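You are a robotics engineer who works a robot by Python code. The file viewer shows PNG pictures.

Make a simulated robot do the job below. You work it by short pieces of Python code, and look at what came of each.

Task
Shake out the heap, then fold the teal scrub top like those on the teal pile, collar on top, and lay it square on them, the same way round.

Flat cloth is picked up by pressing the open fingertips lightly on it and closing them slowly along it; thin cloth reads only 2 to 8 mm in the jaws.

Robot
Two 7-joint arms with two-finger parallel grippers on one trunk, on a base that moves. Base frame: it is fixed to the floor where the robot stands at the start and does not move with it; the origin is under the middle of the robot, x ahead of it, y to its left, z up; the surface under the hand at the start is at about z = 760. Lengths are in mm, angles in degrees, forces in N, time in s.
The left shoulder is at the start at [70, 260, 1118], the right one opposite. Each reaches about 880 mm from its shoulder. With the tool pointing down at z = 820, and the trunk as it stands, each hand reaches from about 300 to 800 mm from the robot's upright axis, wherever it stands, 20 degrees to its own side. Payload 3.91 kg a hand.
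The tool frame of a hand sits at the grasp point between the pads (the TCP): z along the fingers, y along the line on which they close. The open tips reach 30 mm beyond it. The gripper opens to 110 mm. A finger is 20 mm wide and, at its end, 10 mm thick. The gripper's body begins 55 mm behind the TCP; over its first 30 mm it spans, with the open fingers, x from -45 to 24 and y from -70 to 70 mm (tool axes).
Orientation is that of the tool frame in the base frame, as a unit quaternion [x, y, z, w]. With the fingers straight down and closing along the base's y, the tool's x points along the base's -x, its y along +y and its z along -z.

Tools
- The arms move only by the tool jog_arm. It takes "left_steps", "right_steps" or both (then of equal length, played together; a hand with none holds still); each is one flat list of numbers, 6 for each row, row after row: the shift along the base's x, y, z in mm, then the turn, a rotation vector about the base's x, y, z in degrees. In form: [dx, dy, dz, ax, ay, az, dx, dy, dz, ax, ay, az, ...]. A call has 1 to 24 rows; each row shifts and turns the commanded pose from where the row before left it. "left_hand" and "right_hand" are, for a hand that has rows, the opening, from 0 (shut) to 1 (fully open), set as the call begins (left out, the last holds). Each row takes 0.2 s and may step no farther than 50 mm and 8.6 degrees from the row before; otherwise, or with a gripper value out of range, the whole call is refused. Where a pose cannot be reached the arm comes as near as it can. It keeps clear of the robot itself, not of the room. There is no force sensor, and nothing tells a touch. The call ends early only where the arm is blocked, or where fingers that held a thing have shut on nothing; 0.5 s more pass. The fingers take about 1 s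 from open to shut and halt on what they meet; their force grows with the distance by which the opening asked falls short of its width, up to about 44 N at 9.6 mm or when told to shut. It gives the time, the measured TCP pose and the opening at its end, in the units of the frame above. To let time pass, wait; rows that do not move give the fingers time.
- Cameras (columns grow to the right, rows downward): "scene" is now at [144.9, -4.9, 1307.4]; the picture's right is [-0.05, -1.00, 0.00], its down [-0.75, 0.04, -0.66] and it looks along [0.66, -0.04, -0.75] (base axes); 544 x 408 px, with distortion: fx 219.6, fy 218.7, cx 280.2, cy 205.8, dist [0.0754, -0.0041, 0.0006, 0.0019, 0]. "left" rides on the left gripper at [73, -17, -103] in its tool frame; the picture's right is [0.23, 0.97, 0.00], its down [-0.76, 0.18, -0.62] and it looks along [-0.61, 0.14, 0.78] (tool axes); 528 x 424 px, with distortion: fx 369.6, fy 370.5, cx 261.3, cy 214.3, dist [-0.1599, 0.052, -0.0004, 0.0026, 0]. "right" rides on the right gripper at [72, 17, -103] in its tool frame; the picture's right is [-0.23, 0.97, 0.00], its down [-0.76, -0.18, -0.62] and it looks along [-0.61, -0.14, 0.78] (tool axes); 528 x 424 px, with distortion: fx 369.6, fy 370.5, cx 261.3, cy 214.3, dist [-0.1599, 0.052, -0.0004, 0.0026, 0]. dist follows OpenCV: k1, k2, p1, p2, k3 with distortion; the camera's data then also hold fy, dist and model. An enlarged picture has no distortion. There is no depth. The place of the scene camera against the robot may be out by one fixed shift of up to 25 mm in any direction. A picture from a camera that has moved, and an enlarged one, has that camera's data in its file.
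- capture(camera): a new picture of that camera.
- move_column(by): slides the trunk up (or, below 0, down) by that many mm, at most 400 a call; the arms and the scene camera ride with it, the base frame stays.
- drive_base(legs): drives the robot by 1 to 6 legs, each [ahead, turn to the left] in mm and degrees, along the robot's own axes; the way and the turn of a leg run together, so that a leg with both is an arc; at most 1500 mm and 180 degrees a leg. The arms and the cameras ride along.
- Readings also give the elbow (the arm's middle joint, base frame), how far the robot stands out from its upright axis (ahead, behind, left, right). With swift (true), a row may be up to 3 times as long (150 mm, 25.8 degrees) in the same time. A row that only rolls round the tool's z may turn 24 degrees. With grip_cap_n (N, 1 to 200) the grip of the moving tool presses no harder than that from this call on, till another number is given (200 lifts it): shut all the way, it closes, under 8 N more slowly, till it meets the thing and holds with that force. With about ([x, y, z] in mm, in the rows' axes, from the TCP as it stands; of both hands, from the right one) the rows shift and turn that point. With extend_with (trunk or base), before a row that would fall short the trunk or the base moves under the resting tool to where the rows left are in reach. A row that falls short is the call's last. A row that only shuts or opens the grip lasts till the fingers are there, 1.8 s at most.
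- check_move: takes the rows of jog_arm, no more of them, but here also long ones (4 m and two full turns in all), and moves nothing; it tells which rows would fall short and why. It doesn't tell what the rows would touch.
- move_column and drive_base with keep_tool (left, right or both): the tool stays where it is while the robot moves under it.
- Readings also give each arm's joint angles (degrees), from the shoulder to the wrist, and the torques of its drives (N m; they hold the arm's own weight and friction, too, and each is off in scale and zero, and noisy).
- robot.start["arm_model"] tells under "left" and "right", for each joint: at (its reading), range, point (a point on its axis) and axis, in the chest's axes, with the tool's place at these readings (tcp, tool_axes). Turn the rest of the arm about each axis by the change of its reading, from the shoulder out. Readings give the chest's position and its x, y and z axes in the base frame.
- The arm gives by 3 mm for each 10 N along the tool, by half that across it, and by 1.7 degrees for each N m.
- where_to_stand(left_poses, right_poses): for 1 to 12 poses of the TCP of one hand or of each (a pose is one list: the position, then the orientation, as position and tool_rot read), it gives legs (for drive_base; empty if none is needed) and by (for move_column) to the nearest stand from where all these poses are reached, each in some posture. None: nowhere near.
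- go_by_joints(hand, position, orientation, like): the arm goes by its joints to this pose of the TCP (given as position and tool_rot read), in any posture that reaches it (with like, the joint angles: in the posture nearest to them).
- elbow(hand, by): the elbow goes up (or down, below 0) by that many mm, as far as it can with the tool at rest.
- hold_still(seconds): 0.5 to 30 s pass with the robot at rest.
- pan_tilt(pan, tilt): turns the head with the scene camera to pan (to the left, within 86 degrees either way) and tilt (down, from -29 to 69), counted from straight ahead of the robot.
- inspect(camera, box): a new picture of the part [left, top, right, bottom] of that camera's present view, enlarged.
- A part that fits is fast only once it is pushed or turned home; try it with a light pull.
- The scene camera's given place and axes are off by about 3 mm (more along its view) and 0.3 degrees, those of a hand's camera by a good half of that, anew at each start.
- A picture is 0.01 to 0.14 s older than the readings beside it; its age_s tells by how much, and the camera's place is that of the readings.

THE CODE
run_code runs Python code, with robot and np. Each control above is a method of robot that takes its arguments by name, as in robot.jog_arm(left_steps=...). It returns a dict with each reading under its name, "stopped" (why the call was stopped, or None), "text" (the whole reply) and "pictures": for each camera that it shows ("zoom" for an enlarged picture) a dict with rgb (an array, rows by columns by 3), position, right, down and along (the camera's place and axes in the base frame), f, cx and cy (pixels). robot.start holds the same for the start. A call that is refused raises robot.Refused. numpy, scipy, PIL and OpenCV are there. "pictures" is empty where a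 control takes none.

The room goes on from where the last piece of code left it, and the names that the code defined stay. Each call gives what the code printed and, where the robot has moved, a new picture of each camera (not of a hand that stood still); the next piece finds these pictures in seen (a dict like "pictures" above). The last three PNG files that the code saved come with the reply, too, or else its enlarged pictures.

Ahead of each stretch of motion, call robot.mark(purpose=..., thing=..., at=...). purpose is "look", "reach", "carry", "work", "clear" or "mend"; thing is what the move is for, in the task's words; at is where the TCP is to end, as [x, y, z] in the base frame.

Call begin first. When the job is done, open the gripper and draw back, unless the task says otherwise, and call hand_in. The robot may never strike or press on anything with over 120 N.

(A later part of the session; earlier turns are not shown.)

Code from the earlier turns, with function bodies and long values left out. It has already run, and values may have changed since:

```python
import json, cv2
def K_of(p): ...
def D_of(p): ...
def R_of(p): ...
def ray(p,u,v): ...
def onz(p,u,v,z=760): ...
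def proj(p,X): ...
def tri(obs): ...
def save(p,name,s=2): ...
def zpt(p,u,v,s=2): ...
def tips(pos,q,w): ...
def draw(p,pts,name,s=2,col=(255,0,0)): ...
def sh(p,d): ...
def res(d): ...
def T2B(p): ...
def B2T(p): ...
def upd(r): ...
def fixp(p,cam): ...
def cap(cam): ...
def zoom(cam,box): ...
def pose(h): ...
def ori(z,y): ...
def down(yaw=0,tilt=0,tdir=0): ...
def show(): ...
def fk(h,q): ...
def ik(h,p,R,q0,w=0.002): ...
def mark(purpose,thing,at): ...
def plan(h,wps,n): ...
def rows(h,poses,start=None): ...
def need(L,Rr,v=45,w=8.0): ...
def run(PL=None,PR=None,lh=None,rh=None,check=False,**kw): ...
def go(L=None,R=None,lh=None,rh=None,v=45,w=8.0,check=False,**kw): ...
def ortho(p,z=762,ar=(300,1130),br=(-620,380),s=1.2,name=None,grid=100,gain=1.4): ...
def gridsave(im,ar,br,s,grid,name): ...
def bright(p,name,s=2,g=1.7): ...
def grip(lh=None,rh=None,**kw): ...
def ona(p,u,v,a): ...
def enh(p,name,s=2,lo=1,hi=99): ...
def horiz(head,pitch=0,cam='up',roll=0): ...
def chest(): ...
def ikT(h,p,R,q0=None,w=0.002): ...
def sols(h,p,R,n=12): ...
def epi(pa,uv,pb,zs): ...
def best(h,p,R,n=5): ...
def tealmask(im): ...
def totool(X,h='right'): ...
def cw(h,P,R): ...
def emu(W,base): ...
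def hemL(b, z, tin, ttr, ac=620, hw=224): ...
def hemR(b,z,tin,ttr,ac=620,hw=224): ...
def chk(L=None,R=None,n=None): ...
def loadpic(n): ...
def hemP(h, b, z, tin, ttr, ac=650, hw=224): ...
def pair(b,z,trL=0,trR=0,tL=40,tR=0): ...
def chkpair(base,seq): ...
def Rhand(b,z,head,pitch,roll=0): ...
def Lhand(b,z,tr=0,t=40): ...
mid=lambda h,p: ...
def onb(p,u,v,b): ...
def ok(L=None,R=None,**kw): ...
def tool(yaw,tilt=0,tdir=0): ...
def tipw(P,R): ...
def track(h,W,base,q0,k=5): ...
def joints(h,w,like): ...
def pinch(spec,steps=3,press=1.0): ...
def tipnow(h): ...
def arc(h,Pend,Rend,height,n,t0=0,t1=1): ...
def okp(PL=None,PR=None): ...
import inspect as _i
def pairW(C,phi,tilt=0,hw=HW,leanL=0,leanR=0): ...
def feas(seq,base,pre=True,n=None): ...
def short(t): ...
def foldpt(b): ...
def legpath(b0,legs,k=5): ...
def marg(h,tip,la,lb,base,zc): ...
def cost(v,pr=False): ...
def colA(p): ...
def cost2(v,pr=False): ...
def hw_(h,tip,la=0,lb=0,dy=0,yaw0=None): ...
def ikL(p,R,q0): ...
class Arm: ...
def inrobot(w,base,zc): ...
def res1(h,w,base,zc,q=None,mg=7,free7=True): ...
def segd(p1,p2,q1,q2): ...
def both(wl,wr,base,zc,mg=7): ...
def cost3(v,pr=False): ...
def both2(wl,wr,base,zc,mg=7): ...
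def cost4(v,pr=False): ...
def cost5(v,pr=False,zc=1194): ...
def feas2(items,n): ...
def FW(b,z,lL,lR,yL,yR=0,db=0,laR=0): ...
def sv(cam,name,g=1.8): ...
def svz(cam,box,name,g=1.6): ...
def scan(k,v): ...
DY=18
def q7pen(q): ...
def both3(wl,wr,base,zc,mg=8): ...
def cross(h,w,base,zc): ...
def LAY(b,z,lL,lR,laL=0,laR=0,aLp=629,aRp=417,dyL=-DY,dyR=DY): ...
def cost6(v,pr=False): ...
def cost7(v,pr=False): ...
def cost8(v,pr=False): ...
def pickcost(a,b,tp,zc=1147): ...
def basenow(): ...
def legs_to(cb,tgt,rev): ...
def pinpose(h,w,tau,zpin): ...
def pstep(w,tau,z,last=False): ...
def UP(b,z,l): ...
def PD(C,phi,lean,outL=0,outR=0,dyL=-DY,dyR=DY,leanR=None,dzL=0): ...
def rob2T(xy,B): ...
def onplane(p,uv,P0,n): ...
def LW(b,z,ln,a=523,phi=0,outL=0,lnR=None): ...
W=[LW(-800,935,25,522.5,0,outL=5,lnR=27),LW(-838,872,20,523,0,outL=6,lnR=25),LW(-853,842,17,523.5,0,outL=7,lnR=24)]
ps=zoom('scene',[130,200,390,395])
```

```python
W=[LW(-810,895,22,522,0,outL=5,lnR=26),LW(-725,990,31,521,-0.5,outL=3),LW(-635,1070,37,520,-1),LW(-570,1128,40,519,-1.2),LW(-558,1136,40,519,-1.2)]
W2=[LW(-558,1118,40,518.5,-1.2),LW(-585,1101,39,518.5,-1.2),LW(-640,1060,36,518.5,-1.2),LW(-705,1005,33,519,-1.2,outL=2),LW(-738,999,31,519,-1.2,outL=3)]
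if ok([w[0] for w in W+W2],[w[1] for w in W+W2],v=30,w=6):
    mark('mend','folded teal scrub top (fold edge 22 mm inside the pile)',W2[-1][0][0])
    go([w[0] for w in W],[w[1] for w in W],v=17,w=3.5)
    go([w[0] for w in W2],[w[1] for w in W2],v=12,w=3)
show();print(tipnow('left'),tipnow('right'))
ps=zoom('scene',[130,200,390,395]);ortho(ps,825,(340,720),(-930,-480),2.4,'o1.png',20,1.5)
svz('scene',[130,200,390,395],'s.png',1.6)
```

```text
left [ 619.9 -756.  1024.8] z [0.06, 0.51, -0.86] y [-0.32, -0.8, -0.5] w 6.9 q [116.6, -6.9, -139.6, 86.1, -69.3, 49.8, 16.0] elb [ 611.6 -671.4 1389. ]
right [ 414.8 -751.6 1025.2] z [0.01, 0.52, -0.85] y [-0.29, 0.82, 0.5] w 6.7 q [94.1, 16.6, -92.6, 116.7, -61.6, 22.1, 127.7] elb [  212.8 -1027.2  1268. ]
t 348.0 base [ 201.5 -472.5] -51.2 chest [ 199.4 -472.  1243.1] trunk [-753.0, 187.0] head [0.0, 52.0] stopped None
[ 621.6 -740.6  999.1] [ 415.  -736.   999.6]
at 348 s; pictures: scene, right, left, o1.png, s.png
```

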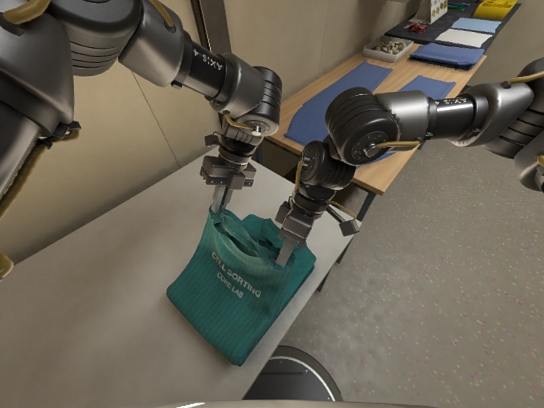

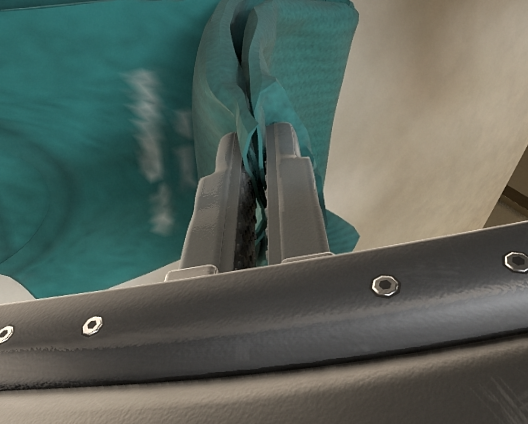

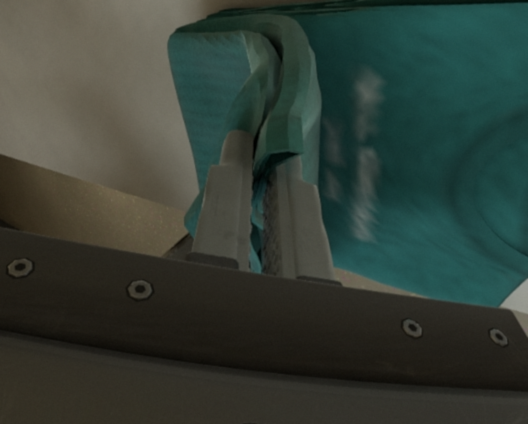

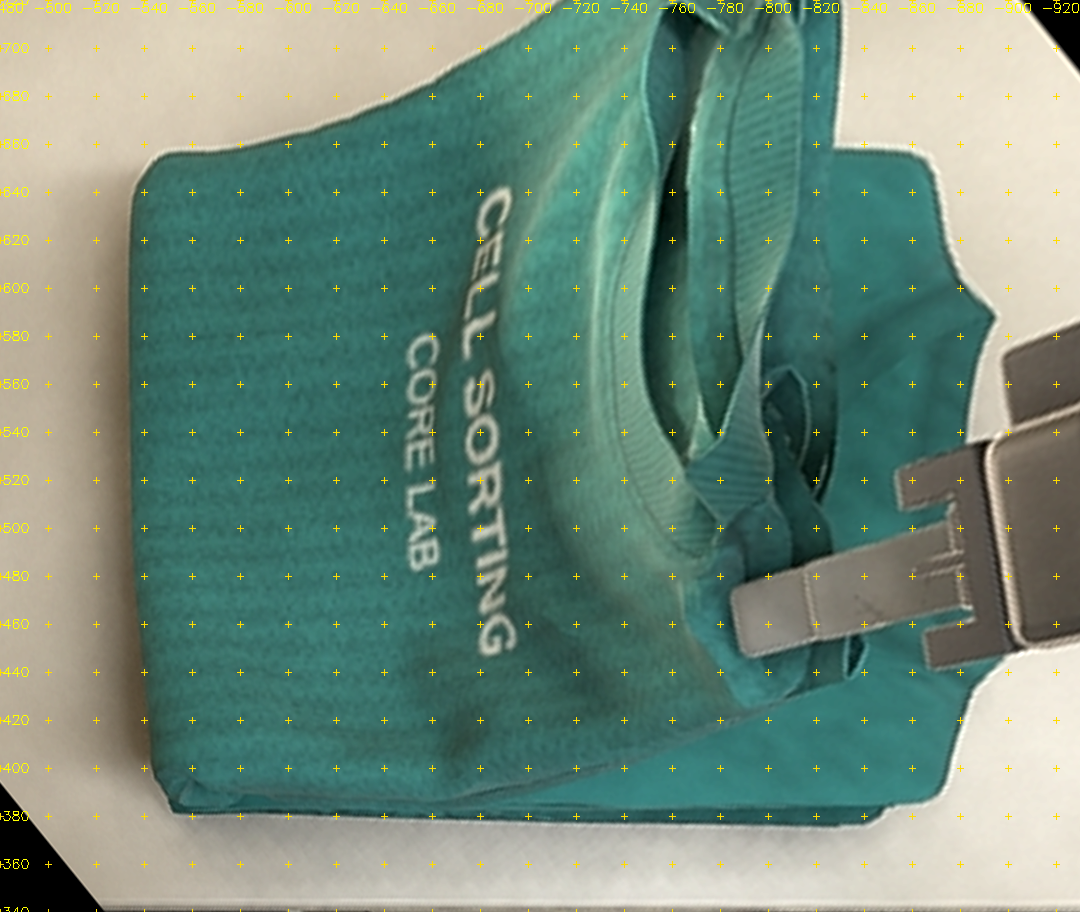

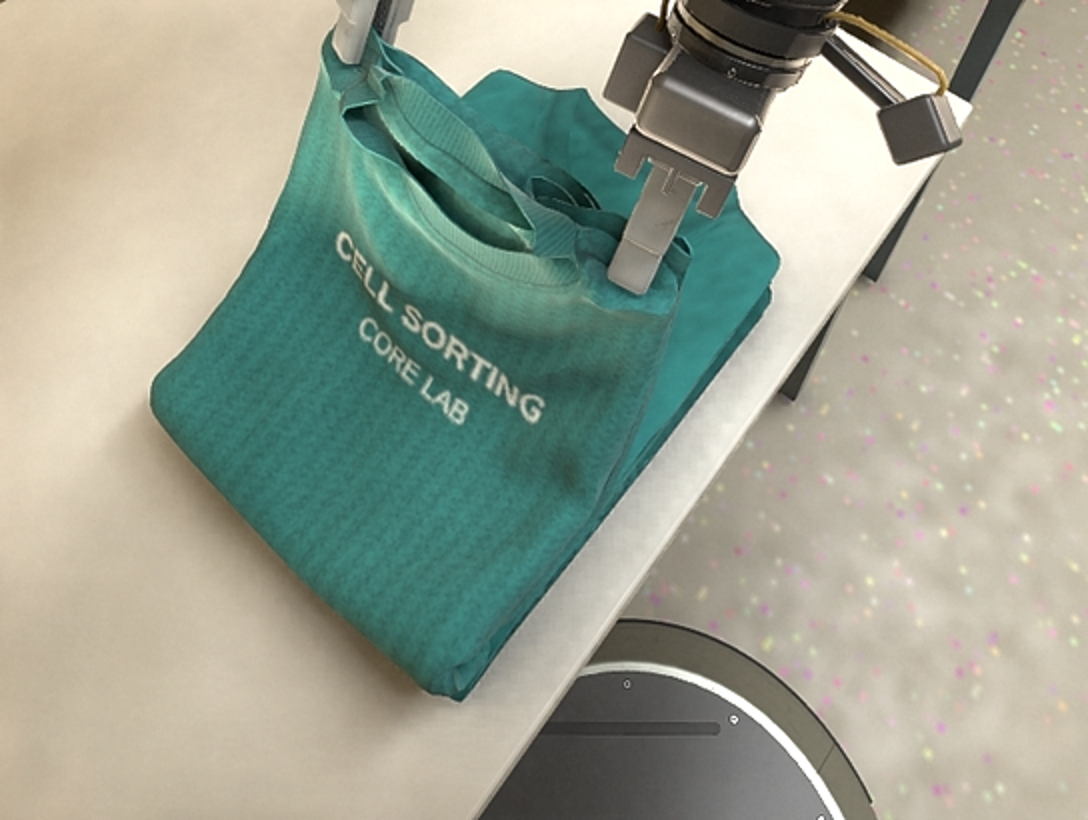

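```python
for lnL in (30,26,22,18):
    W=[LW(-775,935,30,519.5,-1.2,outL=5,lnR=31),LW(-812,870,lnL+1,520,-1.2,outL=7,lnR=31),LW(-828,837,lnL,520.5,-1.2,outL=8,lnR=31)]
    if ok([w[0] for w in W],[w[1] for w in W],v=14,w=3):
        el,er,dd,ql,qr=both(W[-1][0],W[-1][1],basenow(),1243,3);print(lnL,el,ql.round())
        if el<1:break
mark('carry','folded teal scrub top',W[-1][0][0])
go([w[0] for w in W],[w[1] for w in W],v=13,w=3)
show();print(tipnow('left'),tipnow('right'))
ps=zoom('scene',[130,200,390,395]);ortho(ps,830,(340,720),(-950,-500),2.4,'o1.png',20,1.5)
sv('left','l.png',1.9);sv('right','r.png',1.4)
```

```text
15 rows; left hand would fall short: row 12, 13, 14, 15 (row 12: joint 3, 5 at its end (1 is at the shoulder); short by 11.0 mm and 0.0 degrees; another posture of the arm reaches the last pose; with extend_with the robot looks for a place from which the rows are in reach)

26 2.8980170356412605 [  87.  -20. -143.   40.  -81.   39.   -3.]
22 0.01921087991492794 [  88.  -15. -132.   48.  -81.   27.    2.]
left [ 619.2 -841.1  866.1] z [0.14, 0.36, -0.92] y [-0.3, -0.87, -0.39] w 7.1 q [92.2, -16.6, -143.2, 54.3, -69.5, 36.2, 10.1] elb [ 573.5 -719.8 1232. ]
right [ 418.  -841.4  864. ] z [0.01, 0.51, -0.86] y [-0.29, 0.82, 0.49] w 6.7 q [81.4, 18.7, -106.6, 94.2, -58.0, 18.3, 98.5] elb [  197.2 -1029.8  1180. ]
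t 352.0 base [ 201.5 -472.5] -51.2 chest [ 198.9 -471.3 1243.6] trunk [-753.0, 187.0] head [0.0, 52.0] stopped None
[ 623.6 -830.2  838.5] [ 418.3 -826.   838.2]
at 352 s; pictures: scene, right, left, o1.png, l.png, r.png
```

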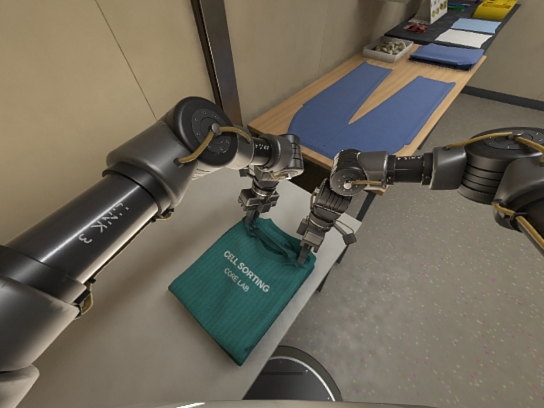

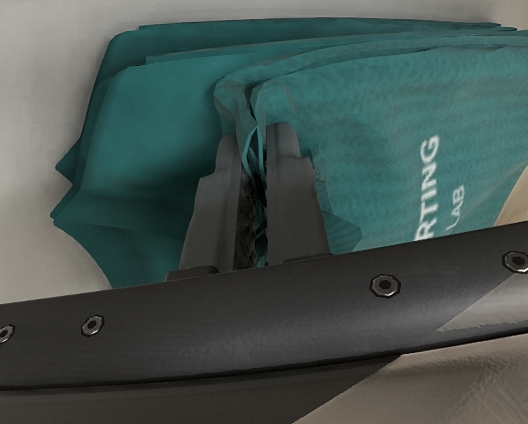

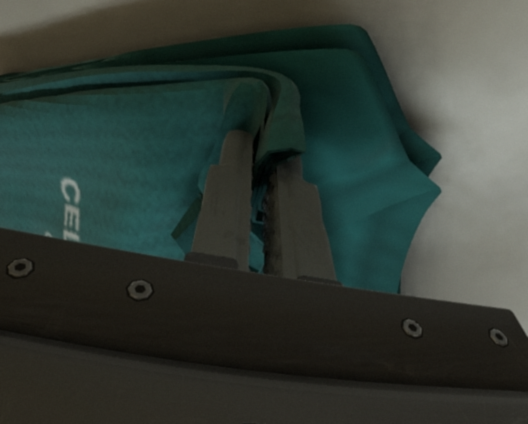

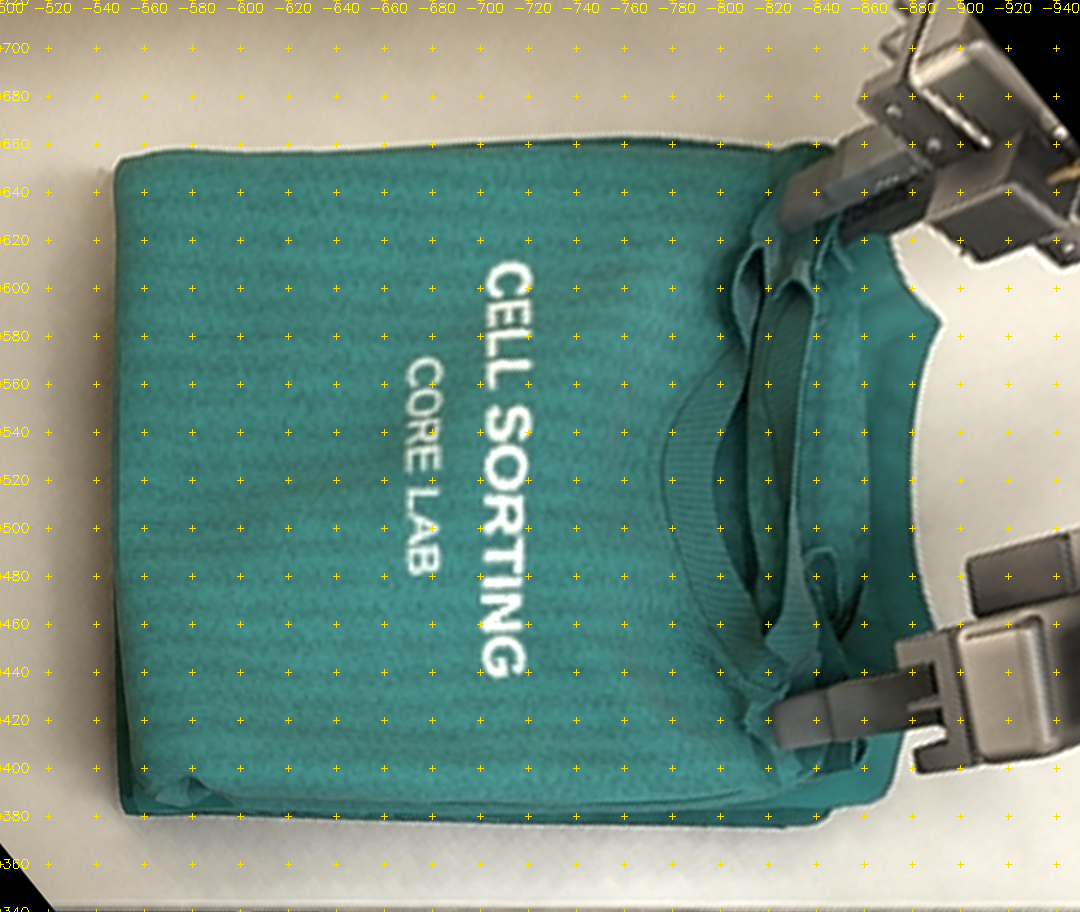

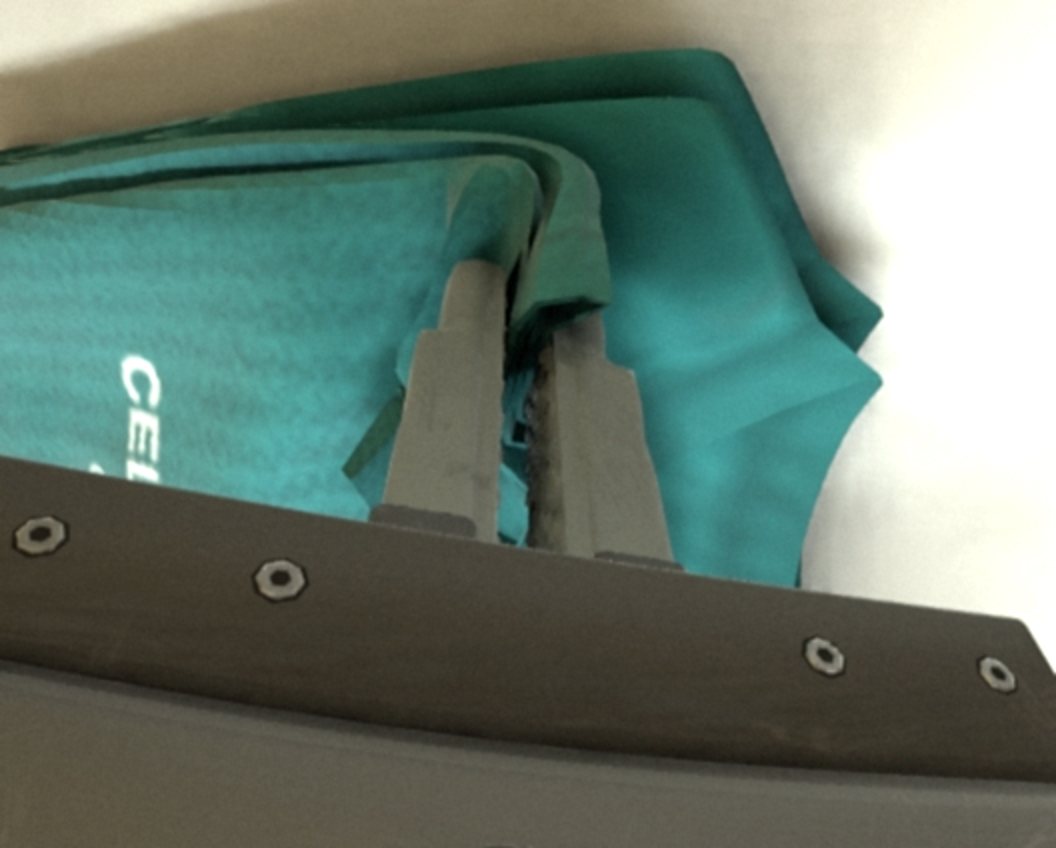

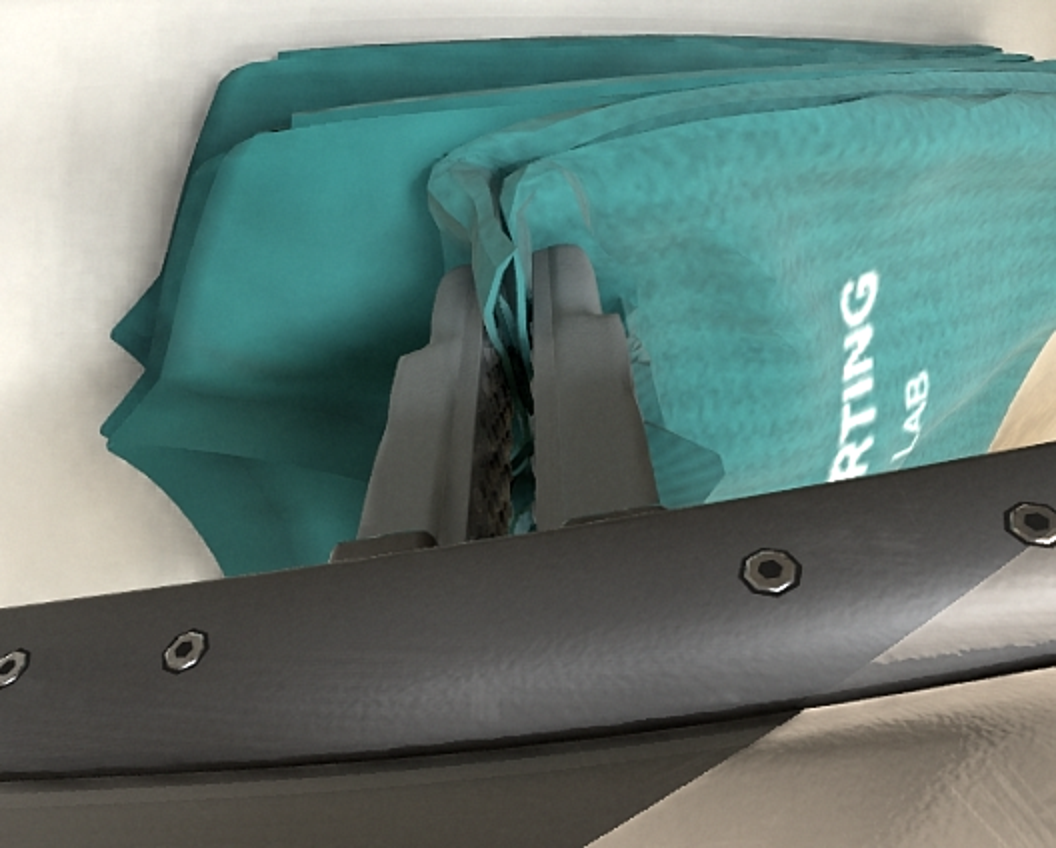

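```python
o1=LW(-838,835,21,520.5,-1.2,outL=8,lnR=29)
rk=LW(-876,833,10,520.5,-1.0,outL=8,lnR=14)
up=(hw_('left',(630,-880,915),6,2,-DY,-180),hw_('right',(405,-895,915),0,6,DY,0))
W=[o1,rk,up]
if ok([w[0] for w in W],[w[1] for w in W],v=12,w=4):
    mark('clear','folded teal scrub top',up[0][0])
    run(plan('left',[o1[0],o1[0]],[1,2]),plan('right',[o1[1],o1[1]],[1,2]),lh=0.22,rh=0.22)
    go([rk[0]],[rk[1]],v=8,w=3)
    go([up[0]],[up[1]],v=25,w=6)
show();print(tipnow('left'),tipnow('right'))
ps=zoom('scene',[130,200,390,395]);ortho(ps,830,(340,720),(-950,-500),2.4,'o1.png',20,1.5)
sv('left','l.png',1.9);sv('right','r.png',1.4)
```

```text
left [ 626.4 -881.   944.9] z [0.1, 0.03, -0.99] y [-0.31, -0.95, -0.06] w 24.1 q [100.6, -0.9, -120.6, 73.3, -68.3, 14.9, 17.2] elb [ 655.9 -673.3 1297. ]
right [ 403.1 -898.1  944.7] z [0.0, 0.11, -0.99] y [-0.31, 0.95, 0.1] w 23.7 q [96.8, 18.1, -107.6, 108.1, -69.5, 6.1, 110.6] elb [  203.1 -1031.5  1277. ]
t 356.5 base [ 201.5 -472.5] -51.2 chest [ 199.5 -472.1 1242.5] trunk [-753.0, 187.0] head [0.0, 52.0] stopped None
[ 629.5 -880.   915.1] [ 403.1 -894.9  914.9]
at 357 s; pictures: scene, right, left, o1.png, l.png, r.png
```

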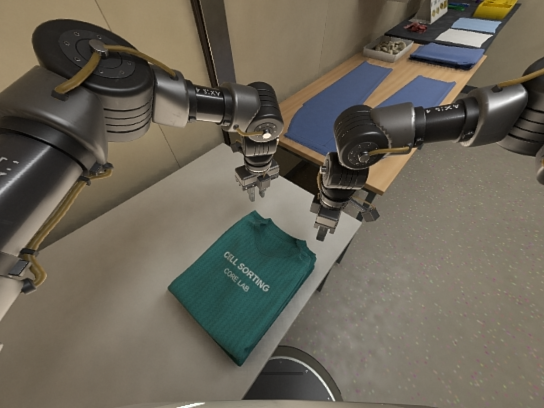

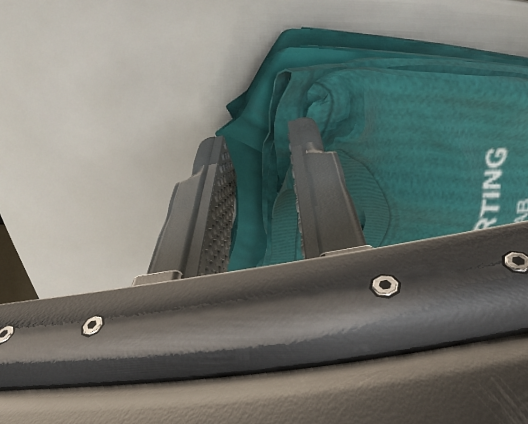

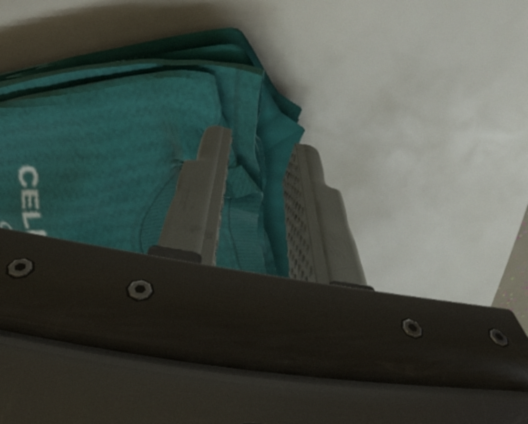

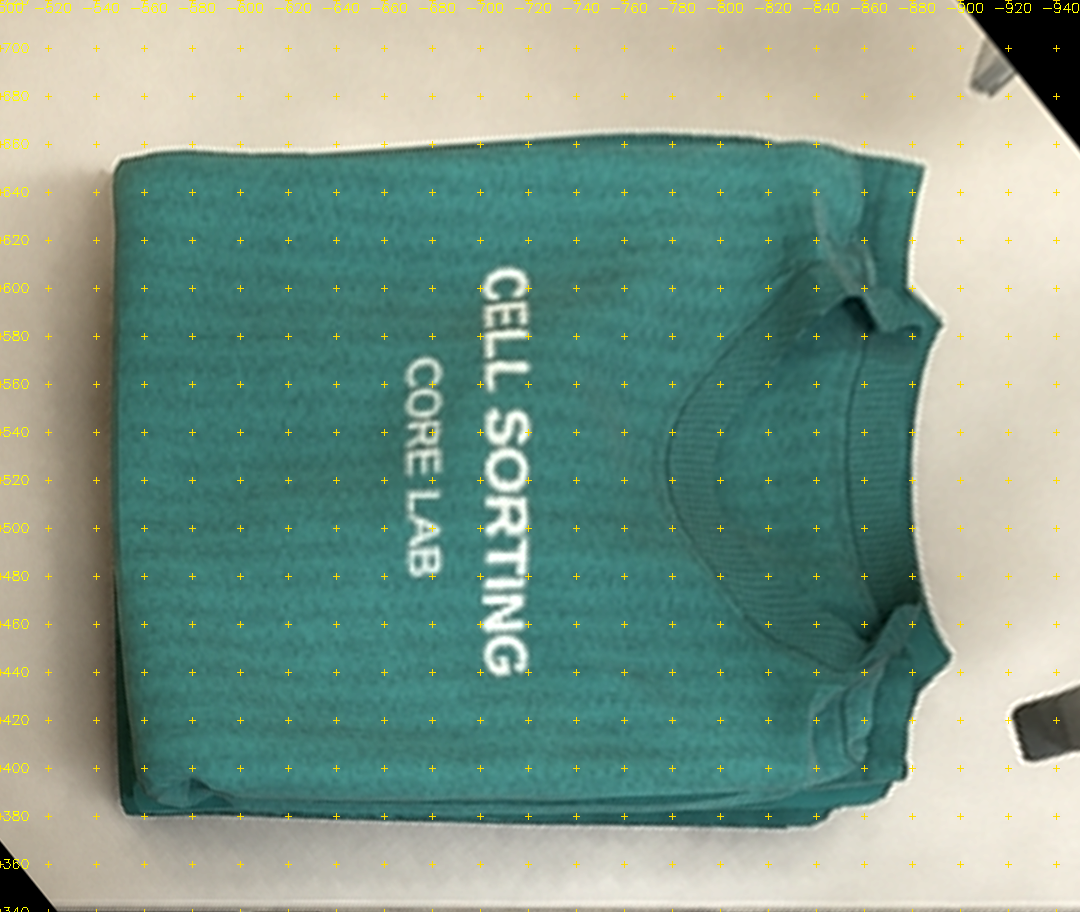

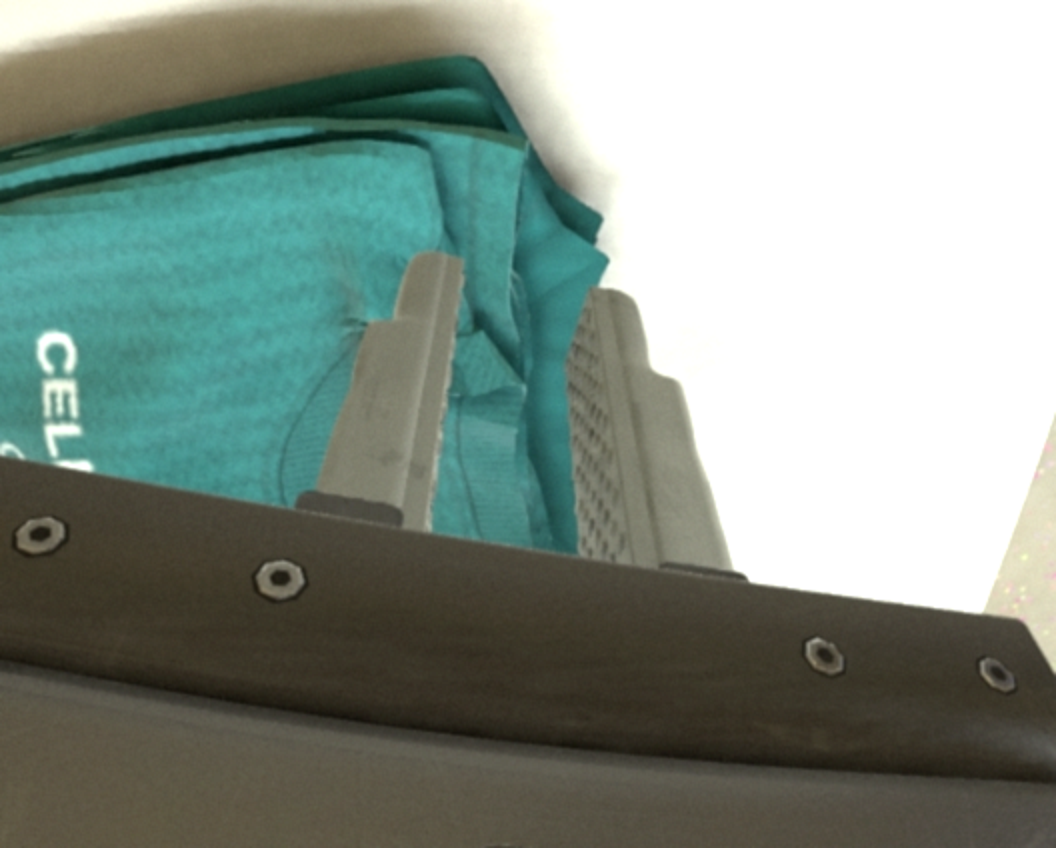

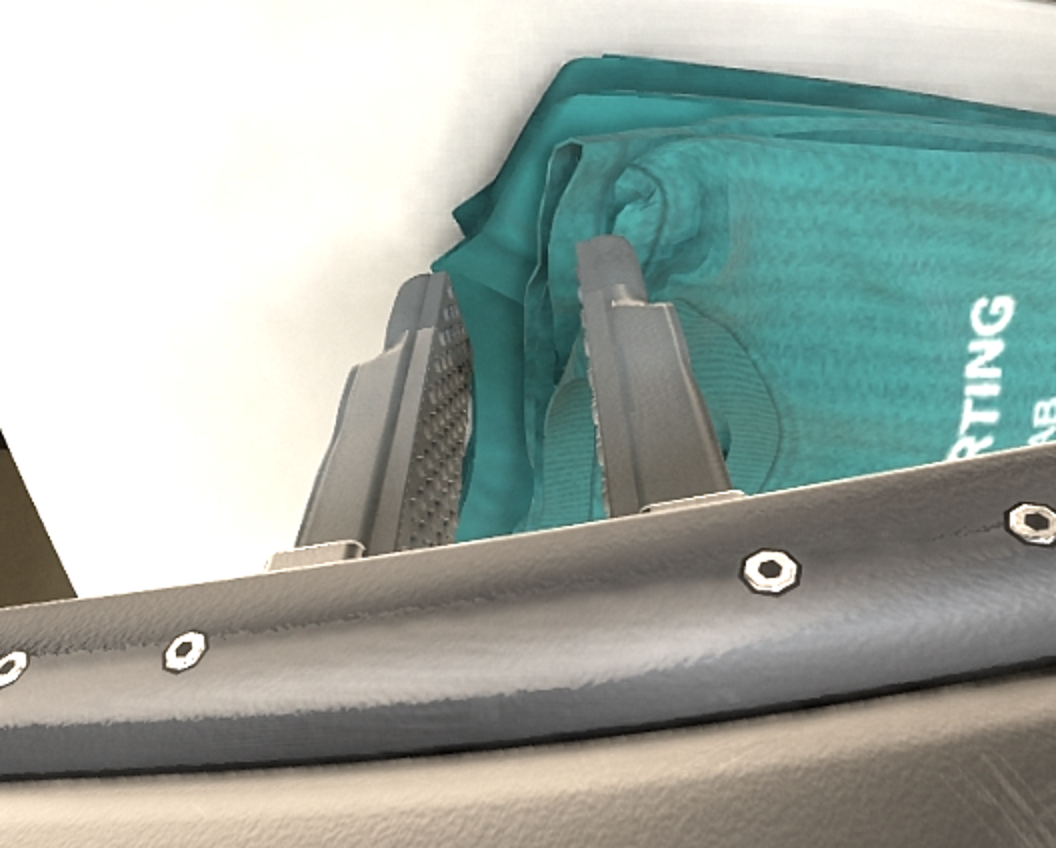

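```python
zs=svz('scene',[225,200,325,275],'s.png',1.7);zr=svz('right',[180,10,420,200],'r.png',1.4);zl=svz('left',[110,10,350,200],'l.png',1.7)
```

```text
at 357 s; pictures: s.png, r.png, l.png
```

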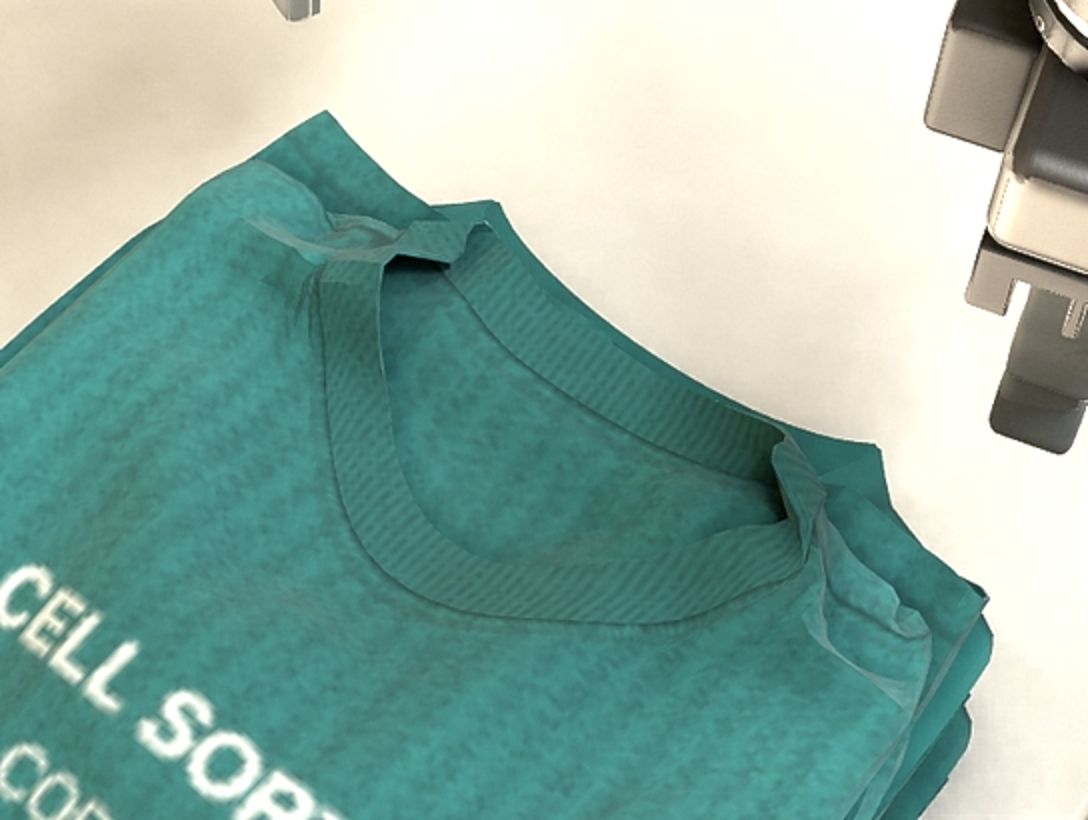

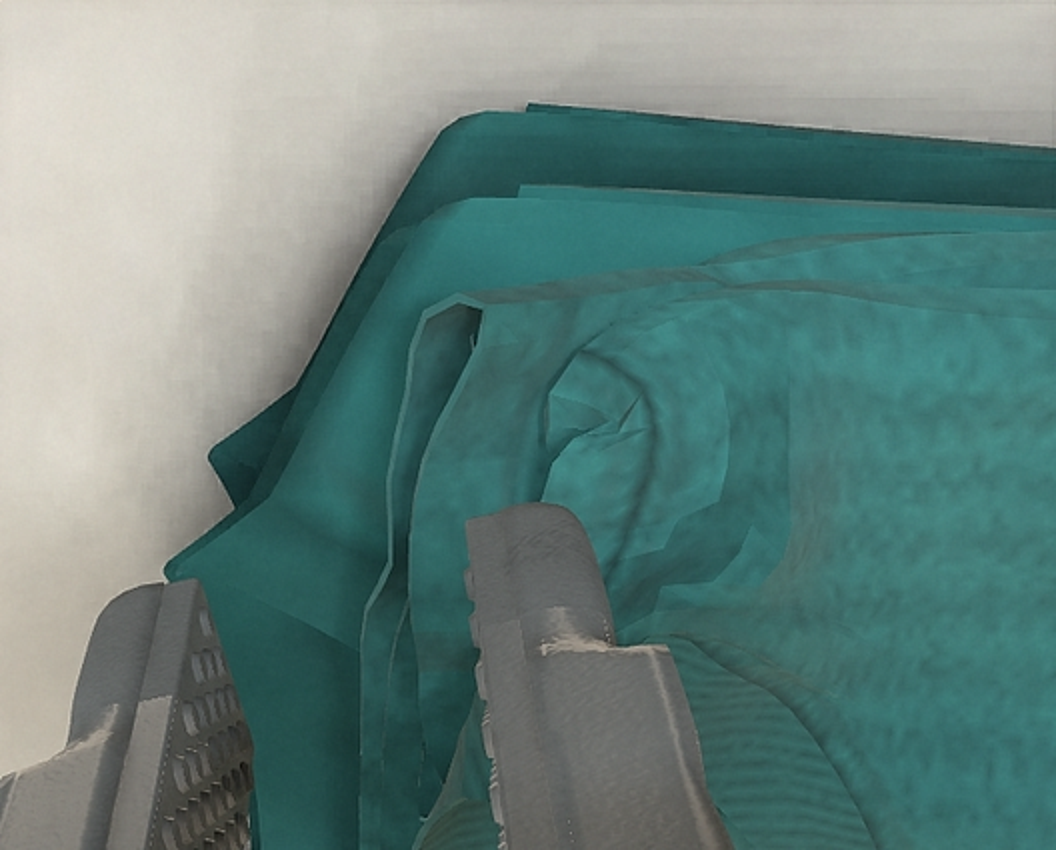

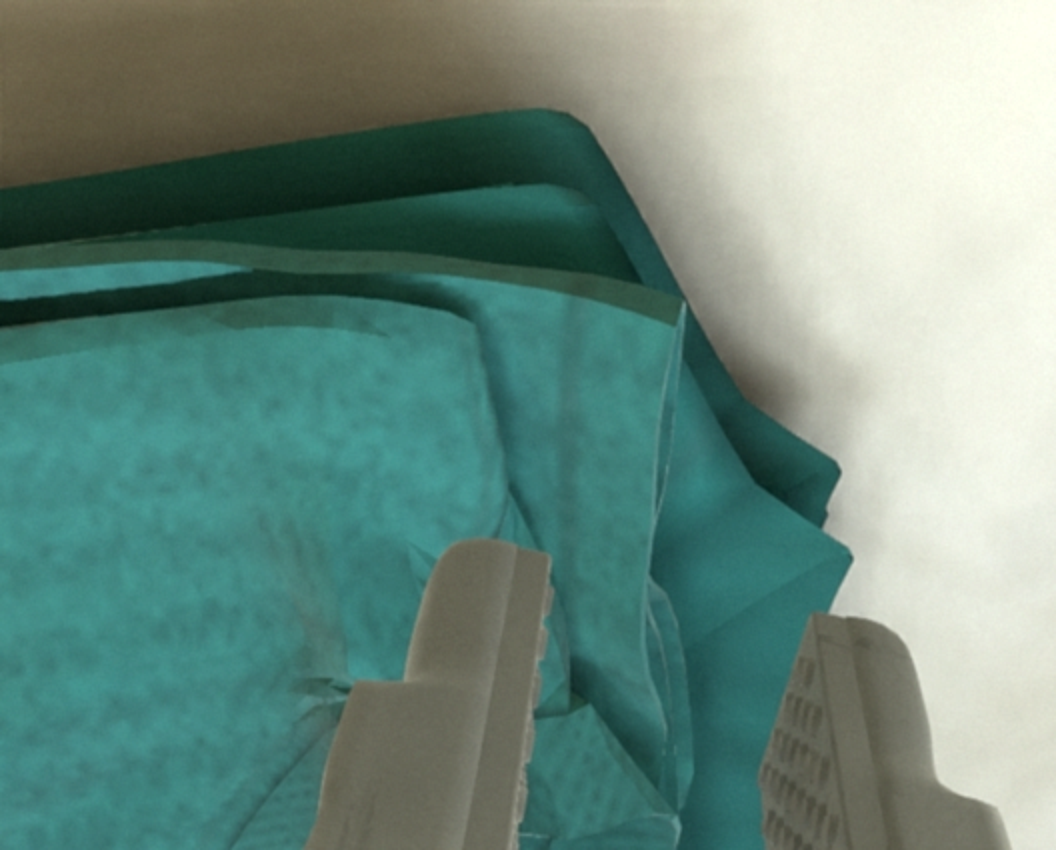

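```python
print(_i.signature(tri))
pl=cap('left');pr=cap('right');ps=cap('scene');zS=zoom('scene',[200,195,330,295])
# plane sweep between the scene zoom and each hand camera
def sweep(pa,pb,ar,br,zs,s=1.5,win=15):
    best=None
    for z_ in zs:
        A=cv2.cvtColor(ortho(pa,z_,ar,br,s,None,gain=1),cv2.COLOR_RGB2GRAY).astype(np.float32);B=cv2.cvtColor(ortho(pb,z_,ar,br,s,None,gain=1),cv2.COLOR_RGB2GRAY).astype(np.float32)
        bl=lambda x:cv2.blur(x,(win,win))
        A=A-bl(A);B=B-bl(B);c=bl(A*B)/np.sqrt(bl(A*A)*bl(B*B)+1e-3)
        if best is None:best=c.copy();Z=np.full(c.shape,z_,float)
        m=c>best;best[m]=c[m];Z[m]=z_
    return Z,best
for nm,pb in(('right',pr),('left',pl)):
    ar=(390,660);br=(-890,-660);Z,c=sweep(zS,pb,ar,br,np.arange(810,866,1.5),1.5,25)
    print(nm)
    for a in range(650,395,-20):
        print(a,' '.join(('%3.0f'%Z[int((ar[1]-a)*1.5),int((br[1]-b)*1.5)] if c[int((ar[1]-a)*1.5),int((br[1]-b)*1.5)]>.6 else '  .') for b in range(-670,-890,-14)))
print('   ',' '.join('%3d'%-b for b in range(-670,-890,-14)))
```

```text
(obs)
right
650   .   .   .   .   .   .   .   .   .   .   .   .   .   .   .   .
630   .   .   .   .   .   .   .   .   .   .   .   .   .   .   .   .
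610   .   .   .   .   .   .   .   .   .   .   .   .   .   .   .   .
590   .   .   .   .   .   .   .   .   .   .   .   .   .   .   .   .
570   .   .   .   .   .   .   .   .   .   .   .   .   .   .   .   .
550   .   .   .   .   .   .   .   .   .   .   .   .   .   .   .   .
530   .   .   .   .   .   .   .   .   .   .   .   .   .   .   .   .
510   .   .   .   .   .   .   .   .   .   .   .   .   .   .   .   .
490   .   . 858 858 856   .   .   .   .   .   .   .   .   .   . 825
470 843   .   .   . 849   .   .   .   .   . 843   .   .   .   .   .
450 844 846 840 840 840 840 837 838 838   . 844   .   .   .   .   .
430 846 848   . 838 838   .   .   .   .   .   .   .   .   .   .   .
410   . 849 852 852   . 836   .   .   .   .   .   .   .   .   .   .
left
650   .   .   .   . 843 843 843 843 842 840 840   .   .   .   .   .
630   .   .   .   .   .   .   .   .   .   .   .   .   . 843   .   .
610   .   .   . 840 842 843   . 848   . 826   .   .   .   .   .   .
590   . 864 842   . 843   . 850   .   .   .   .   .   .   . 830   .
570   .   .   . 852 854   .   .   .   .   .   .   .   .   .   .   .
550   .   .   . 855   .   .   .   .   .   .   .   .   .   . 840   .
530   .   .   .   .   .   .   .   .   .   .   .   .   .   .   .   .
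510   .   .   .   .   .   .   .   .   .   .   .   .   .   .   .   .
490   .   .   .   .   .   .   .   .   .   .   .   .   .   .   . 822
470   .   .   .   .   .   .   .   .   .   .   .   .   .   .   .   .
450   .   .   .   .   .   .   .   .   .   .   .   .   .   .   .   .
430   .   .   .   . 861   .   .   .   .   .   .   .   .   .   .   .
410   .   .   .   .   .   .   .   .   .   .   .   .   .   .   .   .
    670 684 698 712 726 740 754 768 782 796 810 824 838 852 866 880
at 357 s; pictures: 591_zoom.png
```

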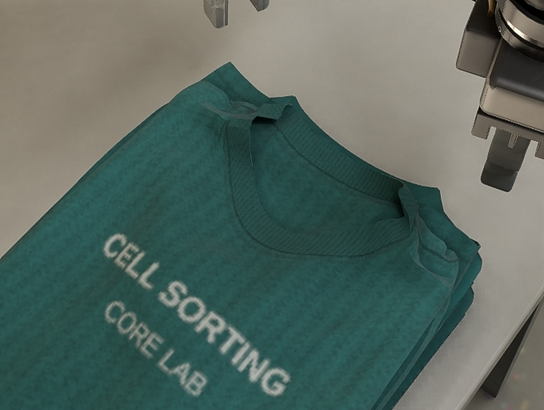

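```python
ap=(hw_('left',(592,-862,892),-3,0,-8,-180),hw_('right',(443,-864,892),16,0,8,0))
dn=(hw_('left',(590,-860,838),-3,0,-8,-180),hw_('right',(446,-862,838),16,0,8,0))
pu=(hw_('left',(594,-892,846),-3,0,-8,-180),hw_('right',(442,-894,846),16,0,8,0))
if ok([ap[0],dn[0],pu[0]],[ap[1],dn[1],pu[1]],v=15,w=5):
    mark('reach','folded teal scrub top (collar sides)',dn[0][0])
    go([ap[0]],[ap[1]],lh=0.4,rh=0.4,v=14,w=5)
show();print(tipnow('left'),tipnow('right'))
zs=svz('scene',[225,200,325,275],'s.png',1.7);zr=svz('right',[130,30,410,250],'r.png',1.5);zl=svz('left',[120,30,400,250],'l.png',1.8)
```

```text
left [ 593.9 -862.3  921.7] z [-0.05, 0.0, -1.0] y [-0.14, -0.99, 0.01] w 44.1 q [95.3, 4.8, -114.7, 80.0, -65.1, 11.6, 29.1] elb [ 686.7 -654.5 1273. ]
right [ 436.1 -864.4  920.7] z [0.28, -0.0, -0.96] y [-0.13, 0.99, -0.04] w 43.9 q [90.5, 16.9, -107.3, 116.0, -62.9, -18.6, 126.7] elb [  210.7 -1029.5  1245. ]
t 358.4 base [ 201.5 -472.5] -51.2 chest [ 199.4 -471.9 1250.8] trunk [-753.0, 187.0] head [0.0, 52.0] stopped None
[ 592.4 -862.3  891.7] [ 444.4 -864.5  891.9]
at 358 s; pictures: scene, right, left, s.png, r.png, l.png
```

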